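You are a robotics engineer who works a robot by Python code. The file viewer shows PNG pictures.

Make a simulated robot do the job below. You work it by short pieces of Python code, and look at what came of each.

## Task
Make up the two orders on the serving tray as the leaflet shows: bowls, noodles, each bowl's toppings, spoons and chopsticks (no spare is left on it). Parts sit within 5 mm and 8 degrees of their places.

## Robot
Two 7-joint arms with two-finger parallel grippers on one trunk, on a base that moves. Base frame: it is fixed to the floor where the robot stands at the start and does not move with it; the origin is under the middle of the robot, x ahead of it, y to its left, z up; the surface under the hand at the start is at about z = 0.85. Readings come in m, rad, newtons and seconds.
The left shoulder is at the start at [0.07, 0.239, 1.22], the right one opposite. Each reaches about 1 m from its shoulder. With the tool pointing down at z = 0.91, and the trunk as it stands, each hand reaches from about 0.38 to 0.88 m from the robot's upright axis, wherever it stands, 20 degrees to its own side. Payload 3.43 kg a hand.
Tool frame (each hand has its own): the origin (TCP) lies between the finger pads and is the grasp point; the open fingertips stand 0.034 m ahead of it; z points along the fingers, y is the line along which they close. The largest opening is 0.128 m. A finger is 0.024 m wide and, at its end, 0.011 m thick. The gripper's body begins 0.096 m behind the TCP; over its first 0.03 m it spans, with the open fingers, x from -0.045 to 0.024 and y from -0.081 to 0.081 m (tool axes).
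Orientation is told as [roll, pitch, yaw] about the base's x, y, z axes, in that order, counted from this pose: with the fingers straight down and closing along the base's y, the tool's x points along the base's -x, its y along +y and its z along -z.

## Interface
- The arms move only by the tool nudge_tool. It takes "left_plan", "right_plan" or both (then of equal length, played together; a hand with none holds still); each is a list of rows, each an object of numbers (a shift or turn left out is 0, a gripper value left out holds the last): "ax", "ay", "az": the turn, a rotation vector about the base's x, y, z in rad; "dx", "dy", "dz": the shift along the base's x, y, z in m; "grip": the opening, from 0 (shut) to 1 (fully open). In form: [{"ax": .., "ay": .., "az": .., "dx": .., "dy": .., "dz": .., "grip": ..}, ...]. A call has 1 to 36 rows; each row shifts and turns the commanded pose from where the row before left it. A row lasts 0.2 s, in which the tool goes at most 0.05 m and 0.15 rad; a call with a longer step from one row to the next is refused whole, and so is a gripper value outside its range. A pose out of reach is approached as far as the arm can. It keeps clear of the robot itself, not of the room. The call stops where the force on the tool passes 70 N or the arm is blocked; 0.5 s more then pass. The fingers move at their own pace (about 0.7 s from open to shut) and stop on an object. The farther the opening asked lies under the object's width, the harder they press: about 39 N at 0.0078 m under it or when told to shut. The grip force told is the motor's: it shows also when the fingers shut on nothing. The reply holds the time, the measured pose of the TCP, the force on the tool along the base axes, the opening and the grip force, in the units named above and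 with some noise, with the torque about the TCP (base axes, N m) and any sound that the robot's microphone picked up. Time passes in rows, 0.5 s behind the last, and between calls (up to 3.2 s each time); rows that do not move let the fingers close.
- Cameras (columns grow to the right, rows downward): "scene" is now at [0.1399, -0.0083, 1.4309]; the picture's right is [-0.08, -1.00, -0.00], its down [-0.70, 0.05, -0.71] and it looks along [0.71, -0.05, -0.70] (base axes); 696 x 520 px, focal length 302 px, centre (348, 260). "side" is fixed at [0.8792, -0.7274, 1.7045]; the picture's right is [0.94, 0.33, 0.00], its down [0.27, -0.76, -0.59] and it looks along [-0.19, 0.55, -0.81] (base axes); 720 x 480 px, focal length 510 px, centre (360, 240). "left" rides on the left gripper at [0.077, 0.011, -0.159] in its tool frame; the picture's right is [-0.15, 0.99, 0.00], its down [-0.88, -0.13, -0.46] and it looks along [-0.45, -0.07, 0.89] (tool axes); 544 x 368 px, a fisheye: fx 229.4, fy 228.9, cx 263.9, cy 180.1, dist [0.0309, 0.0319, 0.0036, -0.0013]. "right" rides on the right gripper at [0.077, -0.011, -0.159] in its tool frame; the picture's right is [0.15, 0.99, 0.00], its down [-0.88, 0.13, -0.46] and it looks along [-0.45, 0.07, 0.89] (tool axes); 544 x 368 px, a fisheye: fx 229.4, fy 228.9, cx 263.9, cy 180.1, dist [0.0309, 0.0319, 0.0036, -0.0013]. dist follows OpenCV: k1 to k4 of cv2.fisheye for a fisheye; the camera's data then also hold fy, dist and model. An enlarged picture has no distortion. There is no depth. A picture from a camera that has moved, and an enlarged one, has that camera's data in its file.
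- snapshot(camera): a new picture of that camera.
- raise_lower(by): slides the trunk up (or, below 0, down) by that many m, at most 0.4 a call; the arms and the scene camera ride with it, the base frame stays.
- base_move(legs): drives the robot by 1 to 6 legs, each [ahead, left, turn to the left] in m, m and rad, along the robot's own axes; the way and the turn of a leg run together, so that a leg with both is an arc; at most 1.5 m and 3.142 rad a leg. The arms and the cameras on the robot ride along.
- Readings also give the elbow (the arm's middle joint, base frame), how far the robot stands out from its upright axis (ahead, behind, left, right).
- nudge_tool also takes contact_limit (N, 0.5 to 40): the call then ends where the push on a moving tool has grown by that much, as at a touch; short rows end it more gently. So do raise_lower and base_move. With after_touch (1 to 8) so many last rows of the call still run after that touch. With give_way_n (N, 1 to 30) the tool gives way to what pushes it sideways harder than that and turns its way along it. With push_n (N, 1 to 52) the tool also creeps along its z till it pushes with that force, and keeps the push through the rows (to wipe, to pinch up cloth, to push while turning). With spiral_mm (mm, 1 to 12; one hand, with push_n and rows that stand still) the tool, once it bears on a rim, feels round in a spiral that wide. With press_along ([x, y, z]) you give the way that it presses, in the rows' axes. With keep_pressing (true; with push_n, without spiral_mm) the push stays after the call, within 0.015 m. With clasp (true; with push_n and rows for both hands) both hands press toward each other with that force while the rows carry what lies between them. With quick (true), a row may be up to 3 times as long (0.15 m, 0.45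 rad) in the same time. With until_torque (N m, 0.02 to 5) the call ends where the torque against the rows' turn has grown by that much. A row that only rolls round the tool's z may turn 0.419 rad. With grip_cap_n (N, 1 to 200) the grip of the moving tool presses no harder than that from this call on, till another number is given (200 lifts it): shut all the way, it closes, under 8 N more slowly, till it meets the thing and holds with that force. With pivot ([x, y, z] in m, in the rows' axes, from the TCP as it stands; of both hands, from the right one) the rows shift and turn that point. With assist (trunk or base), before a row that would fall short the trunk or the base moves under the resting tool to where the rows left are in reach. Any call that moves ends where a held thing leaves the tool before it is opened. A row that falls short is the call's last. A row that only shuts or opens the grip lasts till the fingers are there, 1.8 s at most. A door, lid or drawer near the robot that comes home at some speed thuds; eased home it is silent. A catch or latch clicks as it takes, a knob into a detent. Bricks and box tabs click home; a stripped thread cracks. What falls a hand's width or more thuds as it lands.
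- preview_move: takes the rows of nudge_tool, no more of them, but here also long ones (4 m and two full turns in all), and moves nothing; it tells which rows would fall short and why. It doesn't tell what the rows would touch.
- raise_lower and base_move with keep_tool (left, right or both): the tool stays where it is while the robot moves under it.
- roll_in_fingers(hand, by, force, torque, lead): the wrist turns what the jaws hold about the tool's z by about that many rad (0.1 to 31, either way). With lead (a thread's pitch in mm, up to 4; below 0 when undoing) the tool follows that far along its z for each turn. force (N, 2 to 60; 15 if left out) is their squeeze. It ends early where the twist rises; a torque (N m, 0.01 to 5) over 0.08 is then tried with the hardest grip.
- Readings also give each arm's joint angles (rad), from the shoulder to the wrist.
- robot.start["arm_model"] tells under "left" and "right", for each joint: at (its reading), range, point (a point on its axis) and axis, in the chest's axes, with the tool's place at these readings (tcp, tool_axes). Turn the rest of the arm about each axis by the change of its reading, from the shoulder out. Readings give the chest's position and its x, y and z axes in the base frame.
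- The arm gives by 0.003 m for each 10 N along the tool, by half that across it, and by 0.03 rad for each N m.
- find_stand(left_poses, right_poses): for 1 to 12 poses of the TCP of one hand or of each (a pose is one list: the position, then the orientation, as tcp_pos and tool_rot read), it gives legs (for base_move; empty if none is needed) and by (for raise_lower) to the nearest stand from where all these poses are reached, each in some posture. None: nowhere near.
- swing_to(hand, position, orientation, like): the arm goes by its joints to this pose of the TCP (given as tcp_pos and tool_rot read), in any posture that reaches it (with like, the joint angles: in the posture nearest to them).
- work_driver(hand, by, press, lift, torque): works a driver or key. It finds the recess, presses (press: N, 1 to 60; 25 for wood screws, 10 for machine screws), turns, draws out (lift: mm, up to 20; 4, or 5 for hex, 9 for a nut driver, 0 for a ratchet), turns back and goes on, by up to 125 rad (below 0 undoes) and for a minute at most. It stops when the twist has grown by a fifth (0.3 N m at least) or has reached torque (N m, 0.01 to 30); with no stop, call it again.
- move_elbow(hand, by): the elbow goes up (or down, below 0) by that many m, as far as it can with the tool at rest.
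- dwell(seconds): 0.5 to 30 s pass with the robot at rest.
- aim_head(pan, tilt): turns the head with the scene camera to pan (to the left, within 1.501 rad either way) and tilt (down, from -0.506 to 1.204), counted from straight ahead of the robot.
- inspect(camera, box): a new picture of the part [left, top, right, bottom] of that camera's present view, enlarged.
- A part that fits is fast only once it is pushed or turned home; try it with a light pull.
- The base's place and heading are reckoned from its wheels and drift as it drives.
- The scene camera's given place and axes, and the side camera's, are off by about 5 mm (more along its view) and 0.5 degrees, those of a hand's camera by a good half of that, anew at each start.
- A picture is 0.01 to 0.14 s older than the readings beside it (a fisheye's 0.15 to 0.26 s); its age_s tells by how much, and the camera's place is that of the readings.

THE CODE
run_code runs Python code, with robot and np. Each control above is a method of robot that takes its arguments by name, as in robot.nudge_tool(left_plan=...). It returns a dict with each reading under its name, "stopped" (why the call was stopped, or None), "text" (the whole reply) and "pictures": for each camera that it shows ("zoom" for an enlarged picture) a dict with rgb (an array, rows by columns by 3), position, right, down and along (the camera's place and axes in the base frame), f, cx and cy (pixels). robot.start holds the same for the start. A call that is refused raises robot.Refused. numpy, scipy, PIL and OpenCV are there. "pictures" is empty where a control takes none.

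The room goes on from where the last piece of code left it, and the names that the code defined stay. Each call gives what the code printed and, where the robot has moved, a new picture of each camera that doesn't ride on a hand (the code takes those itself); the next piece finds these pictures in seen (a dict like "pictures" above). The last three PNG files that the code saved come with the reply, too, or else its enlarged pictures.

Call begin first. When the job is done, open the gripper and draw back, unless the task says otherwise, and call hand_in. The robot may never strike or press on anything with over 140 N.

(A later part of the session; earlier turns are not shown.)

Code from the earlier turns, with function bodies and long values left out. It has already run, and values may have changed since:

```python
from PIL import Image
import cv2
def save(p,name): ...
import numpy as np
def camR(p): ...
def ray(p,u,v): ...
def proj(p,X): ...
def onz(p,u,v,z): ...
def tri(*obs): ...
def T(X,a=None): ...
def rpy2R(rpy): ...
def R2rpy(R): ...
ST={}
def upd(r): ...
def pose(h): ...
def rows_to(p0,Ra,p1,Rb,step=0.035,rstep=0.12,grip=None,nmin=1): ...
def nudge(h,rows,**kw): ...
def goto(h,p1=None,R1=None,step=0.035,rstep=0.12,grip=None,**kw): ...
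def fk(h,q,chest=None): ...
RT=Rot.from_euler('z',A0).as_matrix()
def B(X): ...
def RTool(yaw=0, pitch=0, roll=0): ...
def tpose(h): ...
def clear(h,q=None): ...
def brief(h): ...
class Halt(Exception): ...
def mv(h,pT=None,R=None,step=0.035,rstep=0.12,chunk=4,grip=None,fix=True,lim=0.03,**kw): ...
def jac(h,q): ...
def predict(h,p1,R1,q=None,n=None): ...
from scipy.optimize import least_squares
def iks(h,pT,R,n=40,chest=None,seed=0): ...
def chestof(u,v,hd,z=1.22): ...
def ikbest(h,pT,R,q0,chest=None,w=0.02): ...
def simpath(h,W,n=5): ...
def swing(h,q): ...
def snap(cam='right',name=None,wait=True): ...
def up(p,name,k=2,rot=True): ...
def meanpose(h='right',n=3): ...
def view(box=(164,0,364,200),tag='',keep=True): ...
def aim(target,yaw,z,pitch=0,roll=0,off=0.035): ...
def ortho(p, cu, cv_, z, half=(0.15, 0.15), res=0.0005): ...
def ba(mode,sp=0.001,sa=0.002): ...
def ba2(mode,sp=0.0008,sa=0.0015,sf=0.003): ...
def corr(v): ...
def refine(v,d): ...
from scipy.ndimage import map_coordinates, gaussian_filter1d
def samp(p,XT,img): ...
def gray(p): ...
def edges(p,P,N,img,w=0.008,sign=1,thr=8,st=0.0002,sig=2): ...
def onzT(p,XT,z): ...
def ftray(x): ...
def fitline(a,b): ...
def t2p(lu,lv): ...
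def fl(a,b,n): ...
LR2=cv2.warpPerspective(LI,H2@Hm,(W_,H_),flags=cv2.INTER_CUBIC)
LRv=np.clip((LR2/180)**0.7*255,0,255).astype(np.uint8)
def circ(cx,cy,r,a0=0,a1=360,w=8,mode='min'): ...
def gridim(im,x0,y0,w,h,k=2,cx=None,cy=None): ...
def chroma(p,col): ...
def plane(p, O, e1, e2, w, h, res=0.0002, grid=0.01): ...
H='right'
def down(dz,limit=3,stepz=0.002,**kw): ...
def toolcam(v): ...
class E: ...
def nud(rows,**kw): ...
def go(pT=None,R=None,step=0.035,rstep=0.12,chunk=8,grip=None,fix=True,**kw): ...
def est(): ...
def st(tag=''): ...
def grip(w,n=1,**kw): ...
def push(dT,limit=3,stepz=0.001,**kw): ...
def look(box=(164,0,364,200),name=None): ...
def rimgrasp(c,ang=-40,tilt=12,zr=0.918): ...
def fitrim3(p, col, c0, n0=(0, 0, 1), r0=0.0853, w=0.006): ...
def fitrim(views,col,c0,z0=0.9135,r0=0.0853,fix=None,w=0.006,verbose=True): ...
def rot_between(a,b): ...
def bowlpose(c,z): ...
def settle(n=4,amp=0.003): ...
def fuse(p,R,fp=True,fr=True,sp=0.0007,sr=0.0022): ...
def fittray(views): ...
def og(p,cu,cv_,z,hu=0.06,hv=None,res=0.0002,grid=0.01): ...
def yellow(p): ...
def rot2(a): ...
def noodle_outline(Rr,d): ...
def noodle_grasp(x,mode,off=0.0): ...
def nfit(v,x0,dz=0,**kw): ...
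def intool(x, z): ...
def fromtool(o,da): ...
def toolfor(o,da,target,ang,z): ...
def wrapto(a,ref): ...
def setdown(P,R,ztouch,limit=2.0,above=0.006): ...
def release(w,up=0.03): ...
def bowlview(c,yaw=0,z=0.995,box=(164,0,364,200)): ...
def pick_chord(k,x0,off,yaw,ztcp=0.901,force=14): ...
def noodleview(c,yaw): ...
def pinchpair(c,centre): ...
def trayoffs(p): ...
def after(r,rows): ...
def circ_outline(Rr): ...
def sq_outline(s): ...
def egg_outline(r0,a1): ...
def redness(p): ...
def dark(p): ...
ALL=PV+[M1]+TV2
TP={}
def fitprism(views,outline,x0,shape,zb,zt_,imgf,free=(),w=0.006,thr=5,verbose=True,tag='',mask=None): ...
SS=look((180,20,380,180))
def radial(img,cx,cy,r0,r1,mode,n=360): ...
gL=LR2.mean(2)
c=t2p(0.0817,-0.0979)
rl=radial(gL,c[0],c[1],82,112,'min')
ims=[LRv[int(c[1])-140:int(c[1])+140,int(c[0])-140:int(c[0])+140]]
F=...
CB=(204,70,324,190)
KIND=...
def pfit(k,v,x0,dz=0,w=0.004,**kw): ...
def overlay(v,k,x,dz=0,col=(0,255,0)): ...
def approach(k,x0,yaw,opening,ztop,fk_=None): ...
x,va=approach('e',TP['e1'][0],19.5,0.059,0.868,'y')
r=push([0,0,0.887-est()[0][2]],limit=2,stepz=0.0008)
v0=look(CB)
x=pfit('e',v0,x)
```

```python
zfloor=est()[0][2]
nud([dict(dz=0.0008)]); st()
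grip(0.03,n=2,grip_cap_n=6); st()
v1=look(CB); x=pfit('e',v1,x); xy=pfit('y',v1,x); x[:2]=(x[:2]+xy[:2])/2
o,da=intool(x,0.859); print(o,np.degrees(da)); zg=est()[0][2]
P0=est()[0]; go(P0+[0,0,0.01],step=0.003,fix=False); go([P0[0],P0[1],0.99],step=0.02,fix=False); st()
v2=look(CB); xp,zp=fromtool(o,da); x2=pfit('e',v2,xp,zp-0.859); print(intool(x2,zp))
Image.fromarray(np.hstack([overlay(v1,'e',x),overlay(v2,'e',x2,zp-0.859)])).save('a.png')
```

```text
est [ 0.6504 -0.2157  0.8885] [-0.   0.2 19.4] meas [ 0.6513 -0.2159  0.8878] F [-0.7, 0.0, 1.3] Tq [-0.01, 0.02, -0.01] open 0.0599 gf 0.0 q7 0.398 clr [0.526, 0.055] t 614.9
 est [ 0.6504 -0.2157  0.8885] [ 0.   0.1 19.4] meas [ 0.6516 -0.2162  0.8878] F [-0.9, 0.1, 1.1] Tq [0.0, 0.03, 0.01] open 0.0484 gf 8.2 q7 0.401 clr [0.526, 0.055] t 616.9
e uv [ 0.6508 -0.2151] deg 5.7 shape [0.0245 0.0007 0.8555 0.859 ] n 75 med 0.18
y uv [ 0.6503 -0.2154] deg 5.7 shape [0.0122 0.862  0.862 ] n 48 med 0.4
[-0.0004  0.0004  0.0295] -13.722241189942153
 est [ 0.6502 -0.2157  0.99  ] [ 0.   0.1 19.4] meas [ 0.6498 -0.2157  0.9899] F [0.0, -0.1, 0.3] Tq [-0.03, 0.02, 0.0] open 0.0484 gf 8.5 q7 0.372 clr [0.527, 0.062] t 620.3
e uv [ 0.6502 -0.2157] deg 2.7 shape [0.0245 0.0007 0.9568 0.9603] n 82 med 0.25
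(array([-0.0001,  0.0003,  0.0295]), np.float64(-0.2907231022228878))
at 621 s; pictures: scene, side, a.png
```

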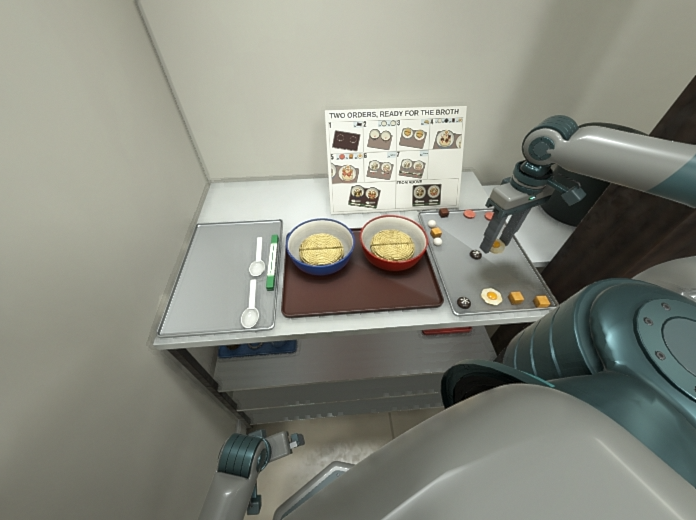

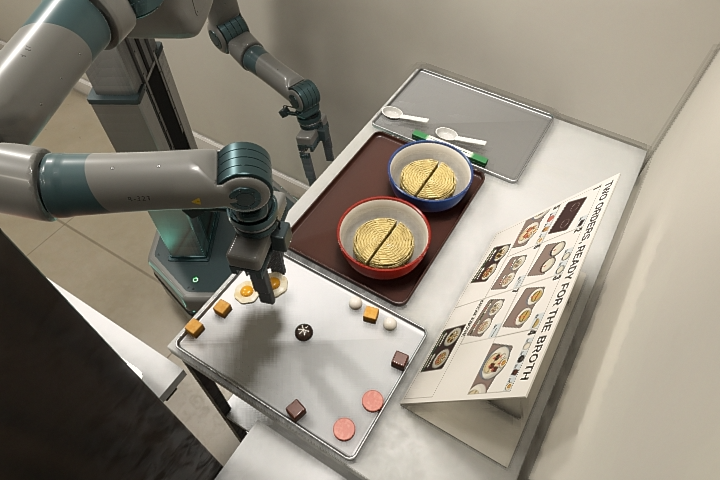

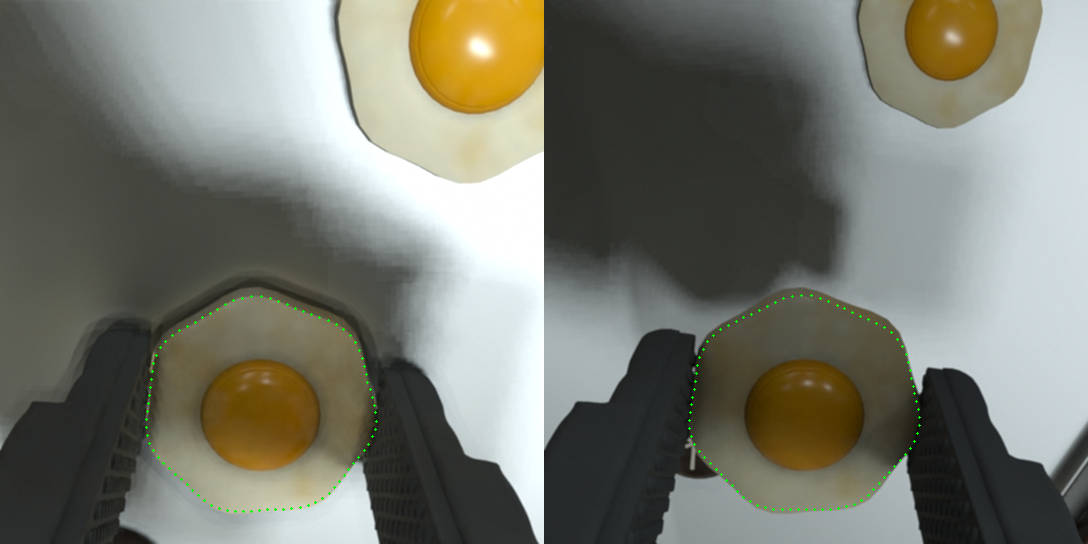

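```python
REFOFF={'blue':np.array([-0.0006,0.0006]),'red':np.array([0.0004,0.0007])}
BCm={'blue':np.array([0.7396,0.2047]),'red':np.array([0.7386,0.0087])}
WB=(134,10,394,230)
def symwrap(a,ref,n): s=2*np.pi/n; return a+s*np.round((ref-a)/s)
def place(k,o,da,c,loc,ang,nsym,yaw0,ztouch,zref,refit=True,limit=1.5):
    # o,da: part in the tool; loc: place in the bowl (m); ang: wanted angle (mod symmetry); zref: height that o refers to on the parts tray
    def plan(centre,z):
        a=symwrap(ang,np.radians(yaw0)+da,nsym) if nsym else np.radians(yaw0)+da
        return toolfor(o,da,centre+REFOFF[c]+loc,a,z)
    if est()[0][2]<0.985: go([*est()[0][:2],0.99],step=0.02,fix=False)
    P,R=plan(BCm[c],0.99); go(P,R,step=0.028,fix=False)
    P,R=plan(BCm[c],ztouch+0.035); go(P,R,step=0.02)
    r=push([0,0,-0.025],limit=2.5,stepz=0.004); assert not r['stopped'],r['stopped']
    for it in range(2):
        v=look(WB); cb=fitrim([v],c,BCm[c],fix=[0.913,0.0862])[:2]
        if refit:
            vc=look(CB); xp,zp=fromtool(o,da); x=pfit(k,vc,xp,zp-zref,w=0.003); o2,da2=intool(x,zp); print('in tool',o2,np.degrees(da2).round(1))
            assert np.linalg.norm(o2-o)<0.003; o=(o+o2)/2; da=da2 if k in 'eob' else da
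        P,R=plan(cb,ztouch+(0.006 if it==0 else 0.004)); print('shift',((P-est()[0])*1e3).round(1)); go(P,R,step=0.003,fix=False)
    r=push([0,0,-0.012],limit=limit,stepz=0.0005); st('touch' if r['stopped'] else 'NO touch')
    return r
o,da=intool(x2,zp)
r=place('e',o,da,'blue',np.array([0.0383,0]),np.pi/2,7,0,0.9235,0.859)
v0=look(WB,'a.png')
```

```text
blue [0.7399 0.2041 0.913  0.0862] n 104 med 0.21
e uv [0.7754 0.2056] deg -5.5 shape [0.0245 0.0007 0.901  0.9045] n 39 med 0.38
in tool [ 0.0019 -0.      0.0295] -9.3
shift [ 1.1 -1.3 -4.5]
blue [0.7395 0.2045 0.913  0.0862] n 105 med 0.21
e uv [0.777 0.205] deg -13.5 shape [0.0245 0.0007 0.8963 0.8998] n 36 med 0.32
in tool [0.0015 0.     0.0295] -9.9
shift [-0.1 -0.  -1.8]
touch est [0.7786 0.2042 0.9255] [-0.   0.  -2.9] meas [0.7793 0.2033 0.9255] F [0.3, 0.4, 0.3] Tq [0.02, 0.05, -0.01] open 0.0484 gf 8.7 q7 1.316 clr [0.296, 0.27] t 634.0
at 634 s; pictures: scene, side, a.png
```

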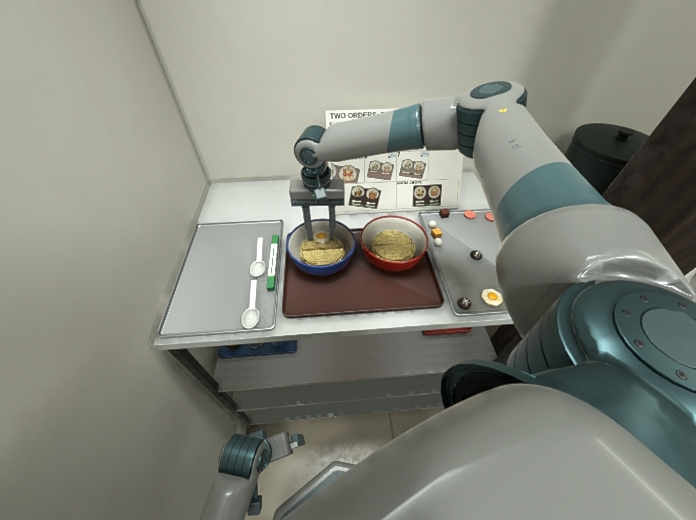

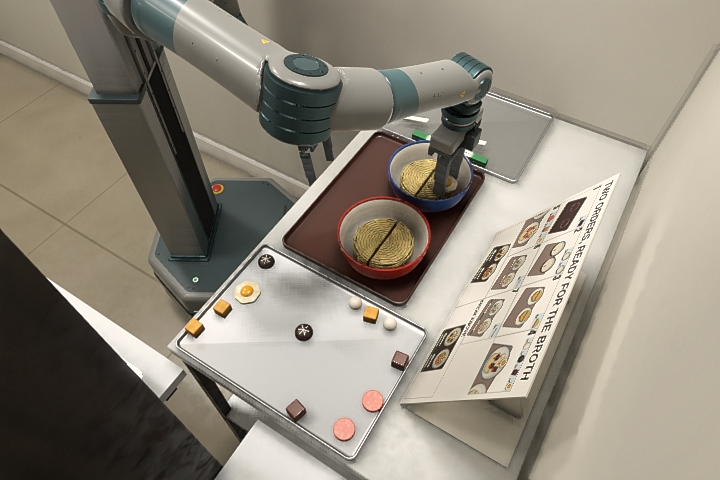

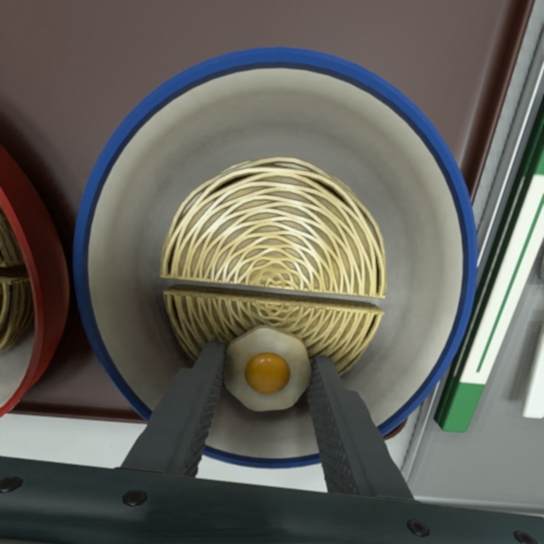

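```python
ZN=0.9255-0.8885   # rise from the parts tray to the noodle top
vc=look(CB); cb=fitrim([v0],'blue',BCm['blue'],fix=[0.913,0.0862])[:2]
xy=pfit('y',vc,[0.7785,0.2045,0],ZN); print('rel',(xy[:2]-cb-REFOFF['blue'])*1e3, intool(xy,0.859+ZN)[0])
def lobes(v,xy,z):
    im=plane(v,[xy[0],xy[1],z],[0,-1,0],[1,0,0],0.07,0.07,0.000125,None).copy()
    P,N=egg_outline(0.0245,0.0007); P=P@rot2(np.pi/2).T
    for q in P: cv2.circle(im,(int(280-q[1]/0.000125),int(280-q[0]/0.000125)),1,(255,0,0),-1)
    return im
Image.fromarray(np.hstack([vc['rgb'],lobes(vc,xy,0.859+ZN)[:544]])).save('a.png'); brief('right')
```

```text
blue [0.7393 0.205  0.913  0.0862] n 105 med 0.0
y uv [0.7784 0.2046] deg 0.0 shape [0.0122 0.899  0.899 ] n 48 med 0.24
rel [39.7707 -1.0119] [-0.      0.0003  0.0295]
right T [0.7792 0.2034 0.9255] rpy [-0.1  0.1 -2.9] F [-1.1, -0.1, 0.9] open 0.0484 gf 8.0 elb [ 0.65 -0.09  1.26] clr (np.float64(0.296), np.float64(0.27)) q [ 1.54  0.82 -1.86  1.54  1.56 -1.26  1.32] t 635.0
at 635 s; pictures: scene, side, a.png
```

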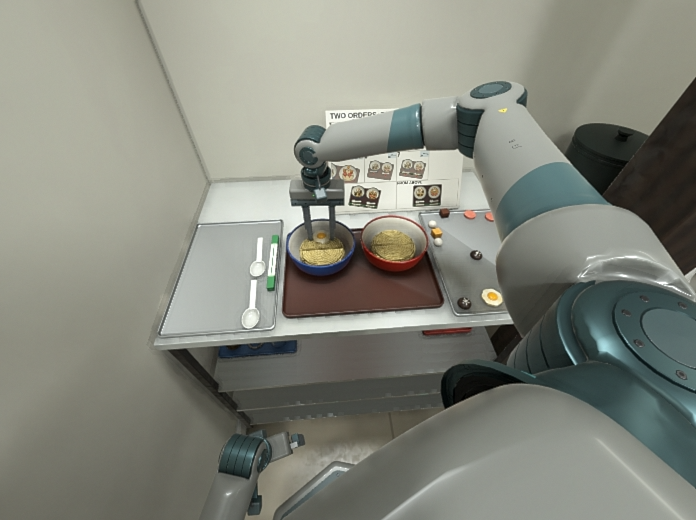

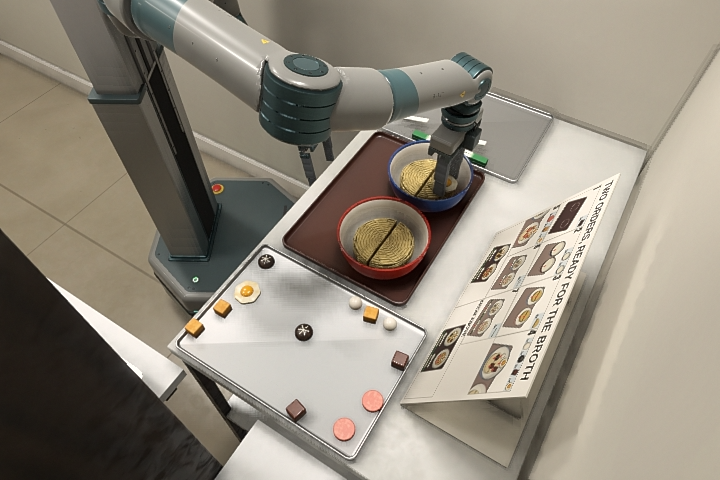

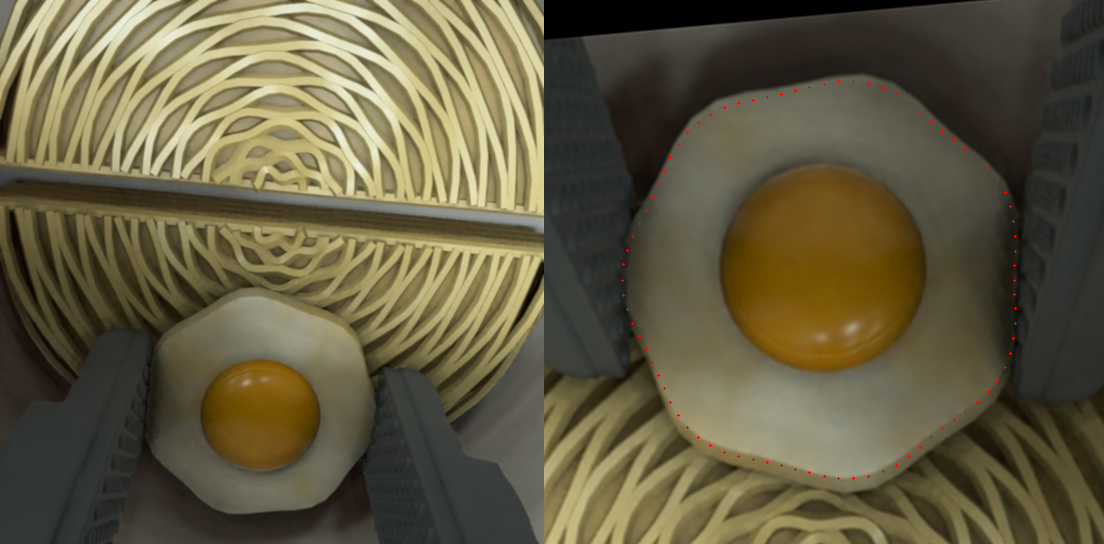

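```python
def retrim(d,dyaw=0,limit=1.5):
    P,e=est(); go(P+[0,0,0.003],step=0.003,fix=False); go(P+[d[0],d[1],0.003],RTool(e[2]+dyaw),step=0.003,fix=False)
    r=push([0,0,-0.008],limit=limit,stepz=0.0005); st('touch' if r['stopped'] else 'NO touch')
retrim([-0.0016,0.0009],2.9)
release(0.054); go(est()[0]+[0,0,0.01],fix=False)
def check(c,yaw=0,items=(),z=0.975):
    P,R=aim([*BCm[c],0.895],yaw,z); go([*est()[0][:2],max(z,est()[0][2])],step=0.02,fix=False); go(P,R,grip=0.11); v=look((164,0,364,200))
    cb=fitrim([v],c,BCm[c],fix=[0.913,0.0862],verbose=False)[:2]
    for k,loc,ang in items:
        x=pfit(k,v,[*(cb+loc),ang],ZN,verbose=False); print(c,k,'off bowl mm',((x[:2]-cb-loc)*1e3).round(1),'deg',np.degrees(x[2]-ang).round(1))
    return v,cb
PENT={'top':np.array([0.0368,0]),'L':np.array([0.0114,0.035]),'R':np.array([0.0114,-0.035]),'FL':np.array([-0.0298,0.0216]),'FR':np.array([-0.0298,-0.0216])}
v,cb=check('blue',0,[('y',PENT['top'],0)])
Image.fromarray(og(v,*cb,0.896,0.075)).save('a.png')
```

```text
touch est [0.777  0.2061 0.9235] [ 0.   0.  -0.1] meas [0.7776 0.2075 0.9235] F [-0.3, 0.4, 0.2] Tq [0.03, -0.02, 0.02] open 0.0484 gf 7.7 q7 1.278 clr [0.293, 0.272] t 638.6
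open est [0.7771 0.2063 0.9238] [ 0.   0.  -0.1] meas [0.7772 0.2071 0.9248] F [-0.9, -0.2, 1.1] Tq [0.01, 0.0, -0.03] open 0.0536 gf 0.1 q7 1.274 clr [0.294, 0.271] t 639.3
blue y off bowl mm [0.2 0.8] deg 0.0
at 644 s; pictures: scene, side, a.png
```

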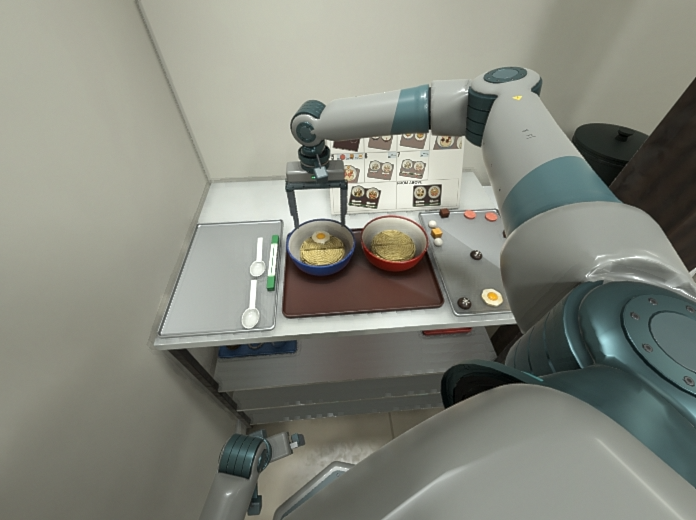

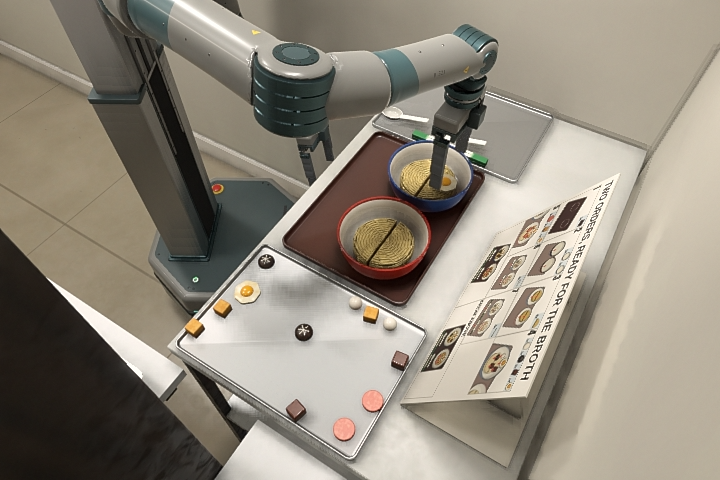

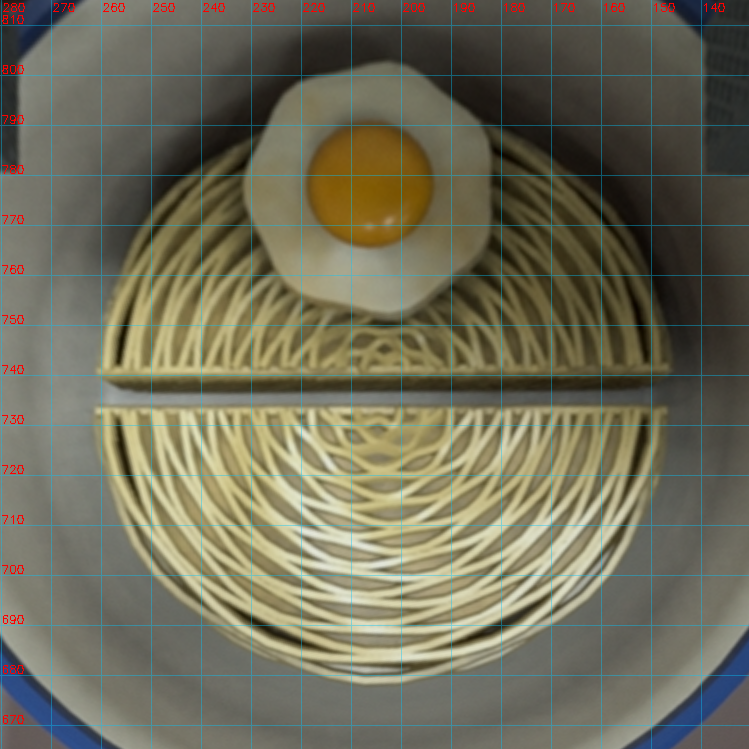

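```python
ZN=0.036
def rg(p):
    im=cv2.GaussianBlur(p['rgb'].astype(np.float32),(0,0),0.7); return 255*(im[...,0]-im[...,1])/(im.sum(2)+20)
KIND['b']=(sq_outline,[0.0228],0.857,0.8745,rg,3); KIND['o']=(sq_outline,[0.0235],0.857,0.8745,rg,3); KIND['h']=(circ_outline,[0.0176],0.8555,0.8618,rg,3)
def pick(k,x0,yaw,opening,ztop,ztcp,force,close,floor=False,fk_=None):
    x,va=approach(k,x0,yaw,opening,ztop,fk_)
    if floor:
        r=push([0,0,0.886-est()[0][2]],limit=1.8,stepz=0.0007); st('floor' if r['stopped'] else 'NO floor'); assert abs(est()[0][2]-0.888)<0.0021
        nud([dict(dz=ztcp)])
    else:
        r=push([0,0,ztcp-est()[0][2]],limit=2,stepz=0.0015); st(); assert not r['stopped'],r['stopped']
    v0=look(CB); x=pfit(k,v0,x,w=0.003); assert np.linalg.norm(x[:2]-est()[0][:2])<0.003
    grip(close,n=2,grip_cap_n=force); st('gripped'); zg=est()[0][2]; zr=KIND[k][3]
    v1=look(CB); x=pfit(k,v1,x,w=0.003); o,da=intool(x,zr); print(o,np.degrees(da).round(1))
    P0=est()[0]; go(P0+[0,0,0.009],step=0.003,fix=False); go([P0[0],P0[1],0.99],step=0.02,fix=False); st('lifted')
    v2=look(CB); xp,zp=fromtool(o,da); x2=pfit(k,v2,xp,zp-zr,w=0.003); o2,da2=intool(x2,zp); print(o2,np.degrees(da2).round(1))
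    Image.fromarray(np.hstack([v0['rgb'],overlay(v1,k,x),overlay(v2,k,x2,zp-zr)])).save('a.png')
    return o,da,o2,da2,zg
o,da,o2,da2,zg=pick('b',TP['b1'][0],6.5,0.035,0.877,0.9000,6,0.01)
```

```text
b uv [ 0.8849 -0.1858] deg 6.8 shape [0.0228 0.857  0.8745] n 48 med 0.41
b uv [ 0.8863 -0.1858] deg 6.1 shape [0.0228 0.857  0.8745] n 48 med 0.36
 est [ 0.8864 -0.1861  0.9003] [-0.  -0.   6.5] meas [ 0.8874 -0.1867  0.9014] F [-0.3, -0.5, 0.4] Tq [0.0, 0.03, 0.02] open 0.034 gf 0.1 q7 0.227 clr [0.525, 0.1] t 655.6
b uv [ 0.8854 -0.1849] deg 5.5 shape [0.0228 0.857  0.8745] n 48 med 0.49
gripped est [ 0.8863 -0.1862  0.9003] [-0.  -0.   6.4] meas [ 0.8873 -0.1865  0.9014] F [-1.0, -0.3, -0.1] Tq [0.01, 0.02, 0.01] open 0.0236 gf 7.5 q7 0.229 clr [0.525, 0.099] t 657.9
b uv [ 0.8853 -0.186 ] deg 5.9 shape [0.0228 0.857  0.8745] n 48 med 0.42
[0.0009 0.0003 0.0261] -0.6
lifted est [ 0.8859 -0.1856  0.9905] [-0.  -0.   6.5] meas [ 0.8853 -0.1847  0.9912] F [0.0, 0.1, -0.3] Tq [-0.02, 0.01, -0.05] open 0.0236 gf 7.6 q7 0.264 clr [0.526, 0.083] t 661.6
b uv [ 0.884  -0.1854] deg 6.5 shape [0.0228 0.9472 0.9647] n 47 med 0.23
[0.0017 0.0004 0.0261] 0.0
at 662 s; pictures: scene, side, a.png
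```

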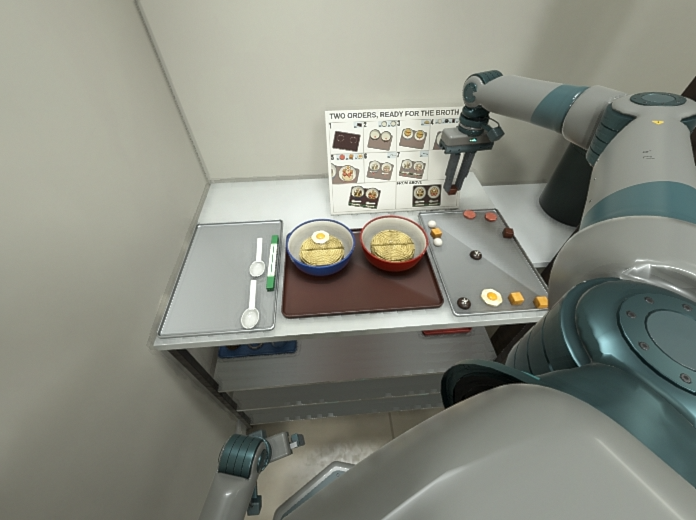

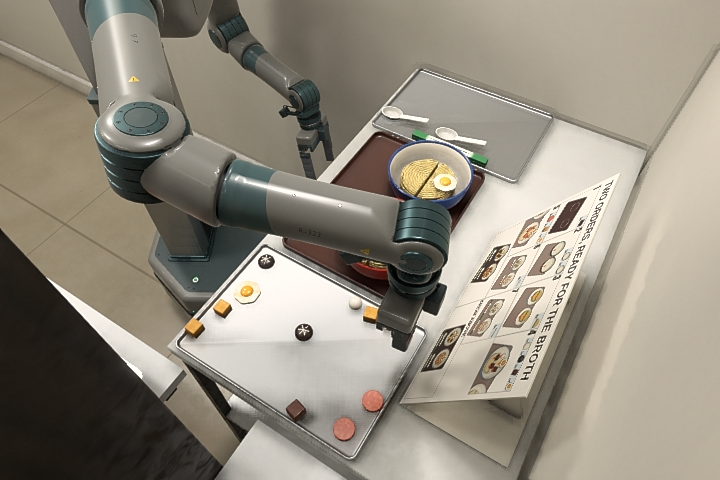

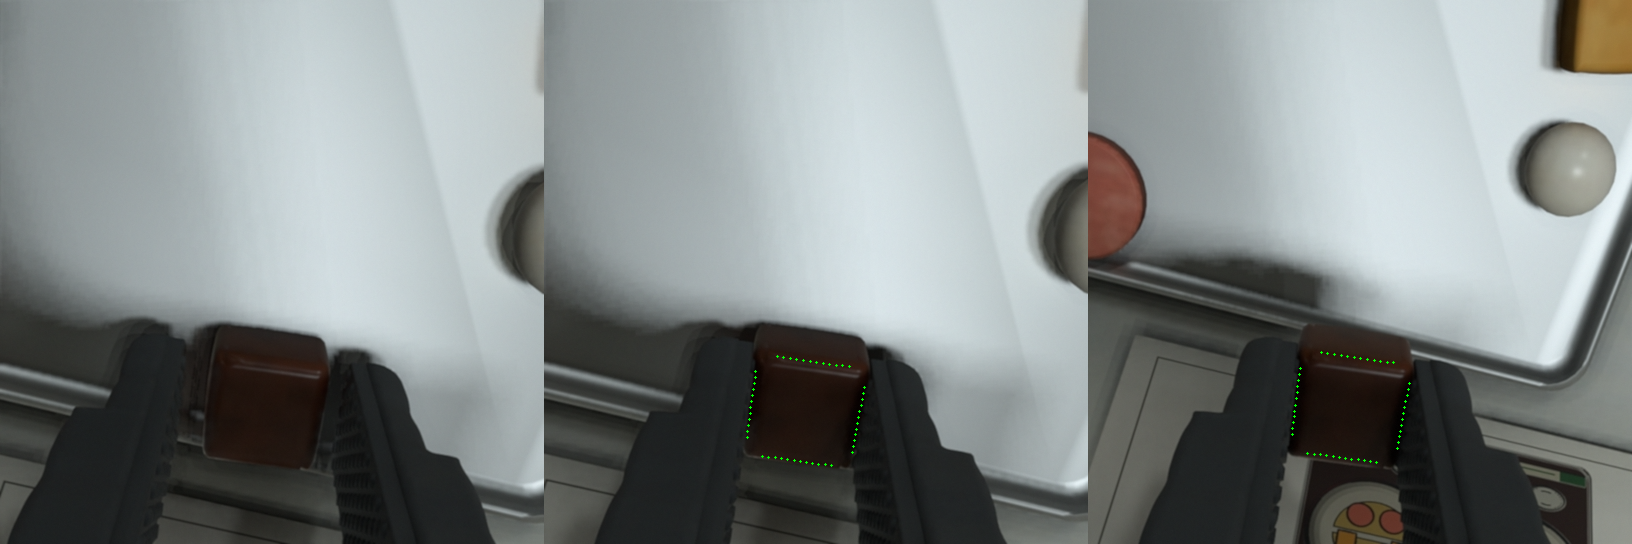

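```python
r=place('b',np.array([0.001,0.0003,0.0261]),0.0,'blue',PENT['FR'],0,4,0,zg+ZN,0.8745,refit=False)
assert r['stopped'] and abs(est()[0][2]-zg-ZN)<0.003
vb=look(WB); release(0.030)
v,cb=check('blue',0,[('y',PENT['top'],0),('b',PENT['FR'],0)])
Image.fromarray(og(v,*cb,0.905,0.075)).save('b.png')
o,da,o2,da2,zg=pick('b',TP['b2'][0],-14,0.035,0.877,0.9000,6,0.01)
```

```text
blue [0.7401 0.2054 0.913  0.0862] n 59 med 0.02
shift [ 1.3  1.2 -3.7]
blue [0.7395 0.205  0.913  0.0862] n 62 med 0.2
shift [-0.6 -0.3 -1.8]
touch est [0.7103 0.1834 0.9388] [ 0.  0. -0.] meas [0.7106 0.1827 0.9388] F [0.2, 1.3, 1.0] Tq [0.04, 0.03, 0.01] open 0.0236 gf 7.6 q7 1.452 clr [0.318, 0.224] t 673.4
open est [0.7102 0.1833 0.9388] [-0. -0. -0.] meas [0.7103 0.1833 0.9393] F [0.1, 0.2, 0.2] Tq [-0.04, 0.01, -0.03] open 0.0296 gf 0.0 q7 1.457 clr [0.318, 0.224] t 674.6
blue y off bowl mm [0.8 0.9] deg 0.0
blue b off bowl mm [-0.6 -0. ] deg 4.2
 est [ 0.78   -0.3504  0.9749] [  0.   -0.1 -13.9] meas [ 0.7792 -0.3513  0.9747] F [0.2, 0.1, -0.3] Tq [0.02, 0.01, -0.02] open 0.041 gf 0.1 q7 0.419 clr [0.526, 0.007] t 683.7
Traceback (most recent call last):
  File "code78", line 7, in <module>
    o,da,o2,da2,zg=pick('b',TP['b2'][0],-14,0.035,0.877,0.9000,6,0.01)
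                   ~~~~^^^^^^^^^^^^^^^^^^^^^^^^^^^^^^^^^^^^^^^^^^^^^^^
  File "code77", line 7, in pick
    x,va=approach(k,x0,yaw,opening,ztop,fk_)
         ~~~~~~~~^^^^^^^^^^^^^^^^^^^^^^^^^^^
  File "code72", line 14, in approach
    go([*x[:2],max(est()[0][2],ztop+0.034+0.04)],RTool(yaw),grip=opening,fix=False); go([*x[:2],ztop+0.034+0.035],RTool(yaw),step=0.02)
    ~~^^^^^^^^^^^^^^^^^^^^^^^^^^^^^^^^^^^^^^^^^^^^^^^^^^^^^^^^^^^^^^^^^^^^^^^^^^^^^
  File "code40", line 38, in go
    if min(clear(H))<0.012: st(); raise Halt('clearance')
                                  ^^^^^^^^^^^^^^^^^^^^^^^
Halt: clearance
at 684 s; pictures: scene, side, b.png
```

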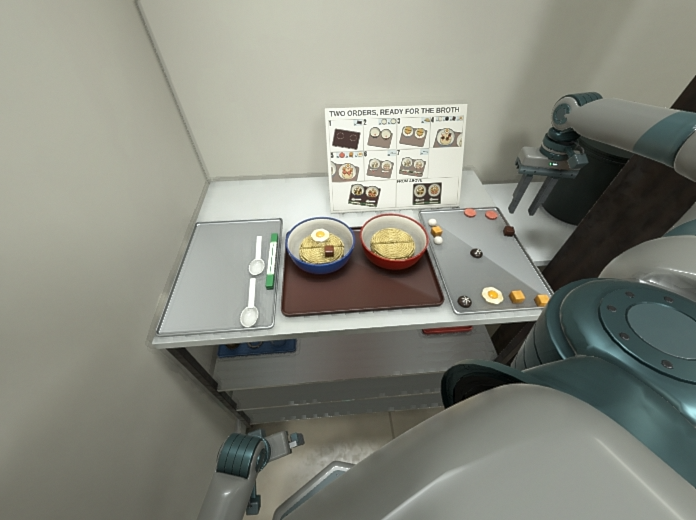

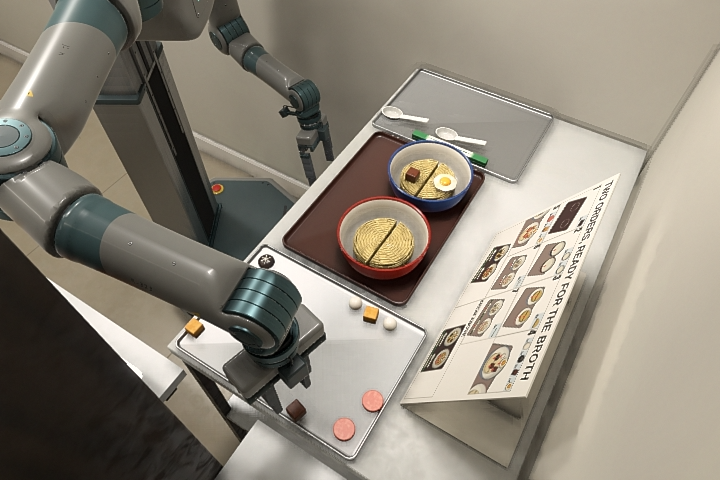

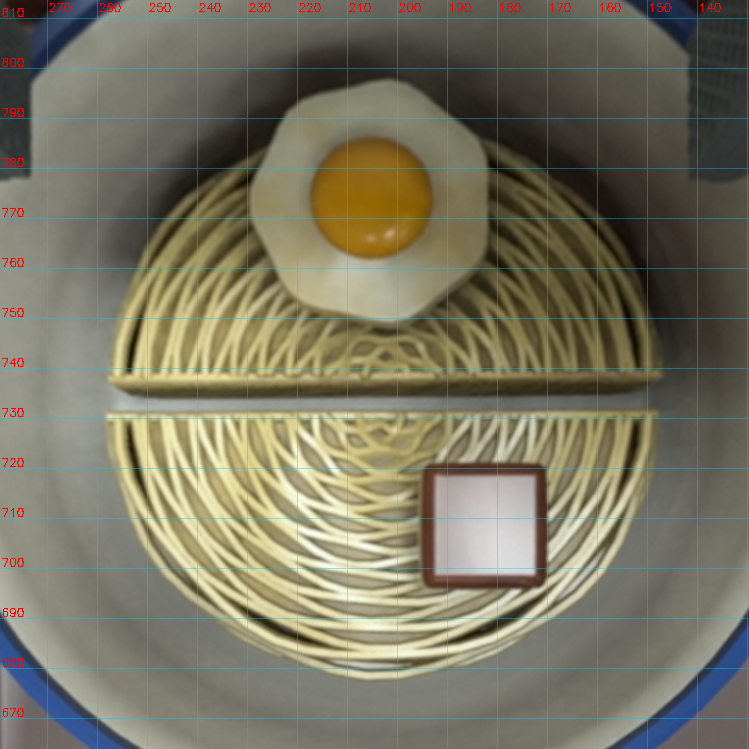

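```python
print(np.array([T(x) for x in fk(H,ST['right_joint angles'])[2]]))
def elbow(by):
    r=upd(robot.move_elbow(hand=H,by=by)); E.vp=0.001**2; E.vr=0.003**2; p,R=pose(H); fuse(p,R); E.lastp,E.lastR=p,R; brief(H)
elbow(0.10)
print(np.array([T(x) for x in fk(H,ST['right_joint angles'])[2]]))
```

```text
[[ 0.1865  0.0592  1.2767]
 [ 0.2256 -0.006   1.2767]
 [ 0.2822 -0.1215  1.278 ]
 [ 0.4429 -0.3767  1.2746]
 [ 0.5531 -0.3904  1.2564]
 [ 0.7744 -0.3514  1.2132]
 [ 0.7746 -0.3515  1.1582]]
right T [ 0.7817 -0.3509  0.975 ] rpy [ -0.1  -0.1 -14. ] F [-0.1, 0.2, 0.0] open 0.0348 gf 0.2 elb [ 0.48 -0.34  1.38] clr (np.float64(0.525), np.float64(0.033)) q [-0.17  1.85 -0.52  1.29  2.1  -1.02  0.3 ] t 687.5
[[ 0.1862  0.0598  1.2778]
 [ 0.2253 -0.0055  1.2777]
 [ 0.294  -0.1085  1.3125]
 [ 0.4781 -0.3395  1.3735]
 [ 0.58   -0.3619  1.3315]
 [ 0.775  -0.3509  1.2121]
 [ 0.7751 -0.351   1.1571]]
at 688 s; pictures: scene, side
```

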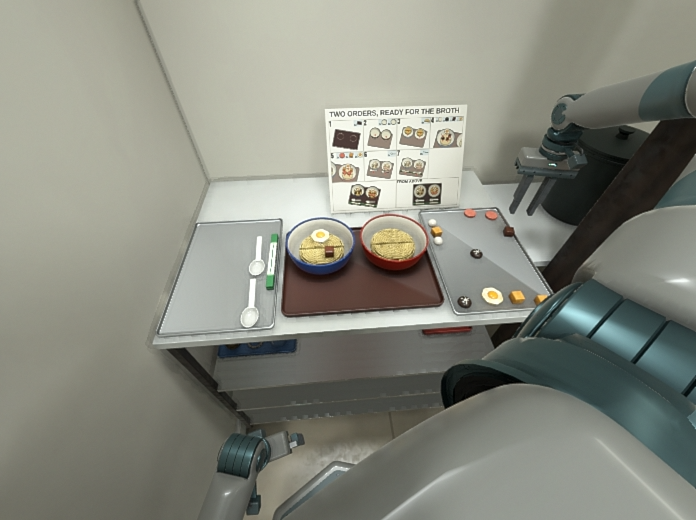

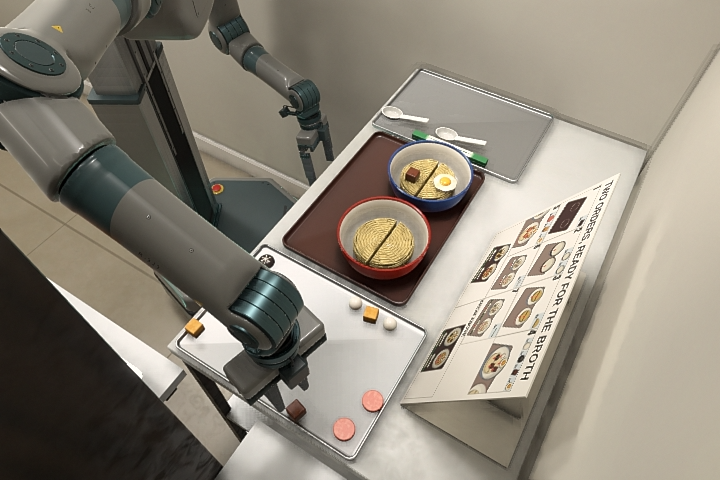

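```python
def clear(h,q=None):
    p,R,pts=fk(h,ST[h+'_joint angles'] if q is None else q); P=np.array([T(x) for x in pts])
    S=[]
    for a,b,ra,rb in[(P[1],P[3],.08,.09),(P[3],P[4],.07,.058),(P[4],P[5],.058,.055),(P[5],P[6],.065,.06)]:
        for t in np.linspace(0,1,8): S.append((a+(b-a)*t,ra+(rb-ra)*t))
    for loc,rr in[((0,.06,-.11),.04),((0,-.06,-.11),.04),((.077,0,-.165),.035),((0,.07,0),.015),((0,-.07,0),.015)]:
        S.append((T(p+R@np.array(loc)),rr))
    w=min(0.60-x[1]-rr for x,rr in S)
    pil=min(np.hypot(max(0.548-x[0],0,x[0]-0.70),max(x[1]+0.452,0,-0.66-x[1]))-rr for x,rr in S)
    return round(w,3),round(pil,3)
print(clear(H))
o,da,o2,da2,zg=pick('b',TP['b2'][0],-14,0.035,0.877,0.9000,6,0.01); brief(H)
```

```text
(np.float64(0.525), np.float64(0.032))
b uv [ 0.7821 -0.3503] deg -13.9 shape [0.0228 0.857  0.8745] n 48 med 0.39
b uv [ 0.782  -0.3493] deg -13.7 shape [0.0228 0.857  0.8745] n 48 med 0.38
 est [ 0.7822 -0.3491  0.9002] [ -0.    0.1 -14. ] meas [ 0.7821 -0.3477  0.9009] F [-0.4, 0.5, 0.2] Tq [0.01, -0.02, 0.03] open 0.0348 gf 0.0 q7 0.344 clr [0.527, 0.024] t 696.3
b uv [ 0.7821 -0.3496] deg -15.1 shape [0.0228 0.857  0.8745] n 48 med 0.4
gripped est [ 0.782  -0.3491  0.9001] [  0.    0.1 -14. ] meas [ 0.782  -0.3477  0.9012] F [0.0, 0.0, -1.3] Tq [0.02, 0.02, -0.01] open 0.0236 gf 3.8 q7 0.344 clr [0.527, 0.024] t 698.2
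b uv [ 0.7819 -0.3486] deg -17.8 shape [0.0228 0.857  0.8745] n 48 med 0.43
[0.0002 0.0005 0.0256] -3.8
lifted est [ 0.7825 -0.3495  0.9899] [ -0.    0.1 -14.1] meas [ 0.7832 -0.3501  0.9897] F [-0.3, 0.5, 0.8] Tq [0.02, -0.01, 0.0] open 0.0236 gf 3.7 q7 0.295 clr [0.526, 0.033] t 701.3
b uv [ 0.7827 -0.3488] deg -12.6 shape [0.0228 0.9468 0.9643] n 48 med 0.47
[0.0002 0.0007 0.0256] 1.5
right T [ 0.7832 -0.3499  0.9897] rpy [  0.   0. -14.] F [-0.4, 0.2, 0.1] open 0.0236 gf 3.5 elb [ 0.48 -0.34  1.38] clr (np.float64(0.526), np.float64(0.033)) q [-0.16  1.87 -0.52  1.29  2.11 -1.04  0.3 ] t 701.8
at 702 s; pictures: scene, side, a.png
```

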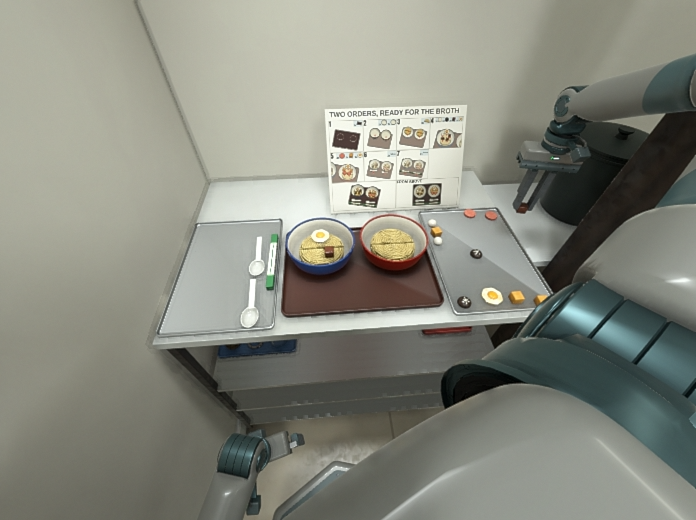

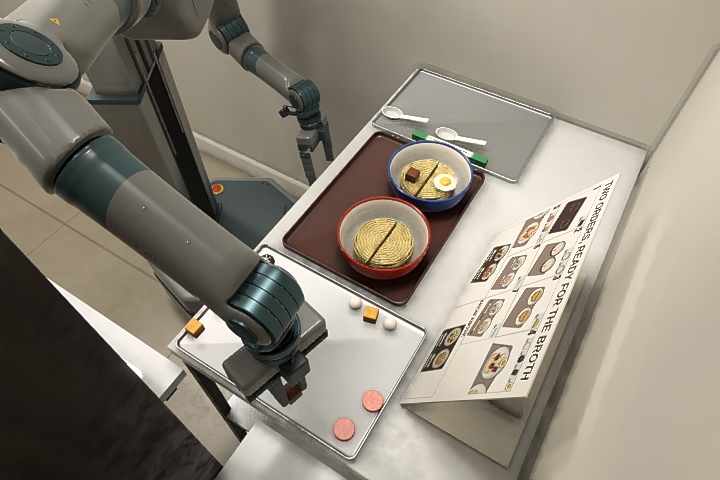

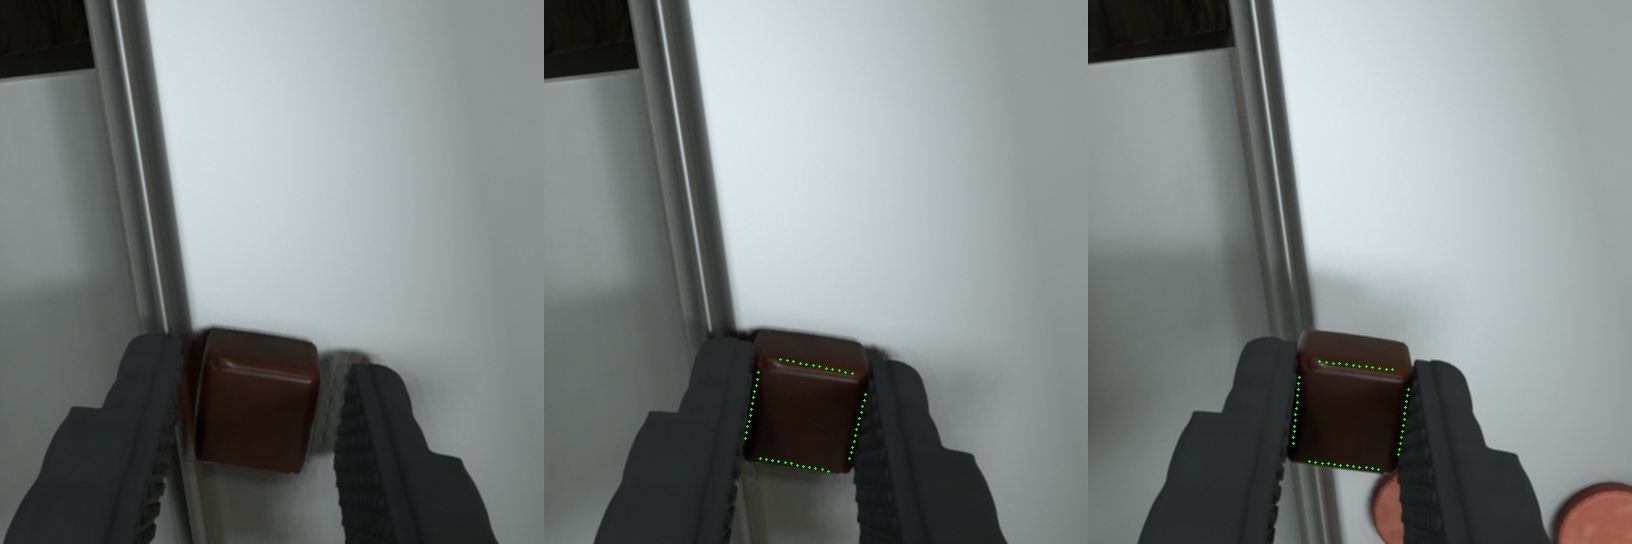

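```python
grip(0.005,grip_cap_n=8)
go([0.78,-0.33,1.03],step=0.02,chunk=2,fix=False)
for vv in(-0.22,-0.1,0.03,0.16):
    go([0.76,vv,1.03],RTool(-5),step=0.02,chunk=3,fix=False); brief(H)
r=place('b',np.array([0.0,0.0003,0.0256]),0.0,'blue',np.array([0.0112,-0.0356]),0,4,0,zg+ZN+0.001,0.8745,refit=False)
vb=look(WB,'a.png')
```

```text
right T [ 0.7611 -0.2185  1.0294] rpy [ 0.4  0.  -5. ] F [0.4, -1.0, -0.2] open 0.0236 gf 8.0 elb [ 0.49 -0.3   1.45] clr (np.float64(0.525), np.float64(0.07)) q [-0.19  2.03 -0.42  1.65  2.07 -0.96  0.49] t 707.3
right T [ 0.7577 -0.1013  1.0302] rpy [-0.1  0.1 -4.8] F [-0.8, 0.2, -0.9] open 0.0236 gf 7.1 elb [ 0.53 -0.25  1.47] clr (np.float64(0.524), np.float64(0.118)) q [-0.46  2.15 -0.14  1.78  2.06 -0.88  0.76] t 709.4
right T [0.761  0.0296 1.0296] rpy [-0.   0.1 -4.8] F [-0.1, 0.2, 0.5] open 0.0236 gf 7.4 elb [ 0.57 -0.15  1.49] clr (np.float64(0.473), np.float64(0.213)) q [-0.7   2.35  0.1   1.8   2.14 -0.81  0.96] t 712.6
right T [0.7592 0.1614 1.0305] rpy [-0.   0.1 -4.8] F [0.4, -0.5, -0.3] open 0.0236 gf 6.7 elb [ 0.61 -0.08  1.45] clr (np.float64(0.34), np.float64(0.279)) q [-0.93  2.44  0.49  1.72  2.04 -0.94  1.22] t 715.8
blue [0.7401 0.2054 0.913  0.0862] n 99 med 0.23
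shift [ 0.9  1.3 -4.9]
blue [0.7393 0.2064 0.913  0.0862] n 100 med 0.17
shift [-1.   1.3 -2. ]
touch est [0.7502 0.1709 0.9381] [0. 0. 0.] meas [0.7508 0.1705 0.9381] F [0.0, 0.2, 0.5] Tq [0.01, 0.02, 0.03] open 0.0236 gf 7.0 q7 1.227 clr [0.331, 0.308] t 724.9
at 725 s; pictures: scene, side, a.png
```

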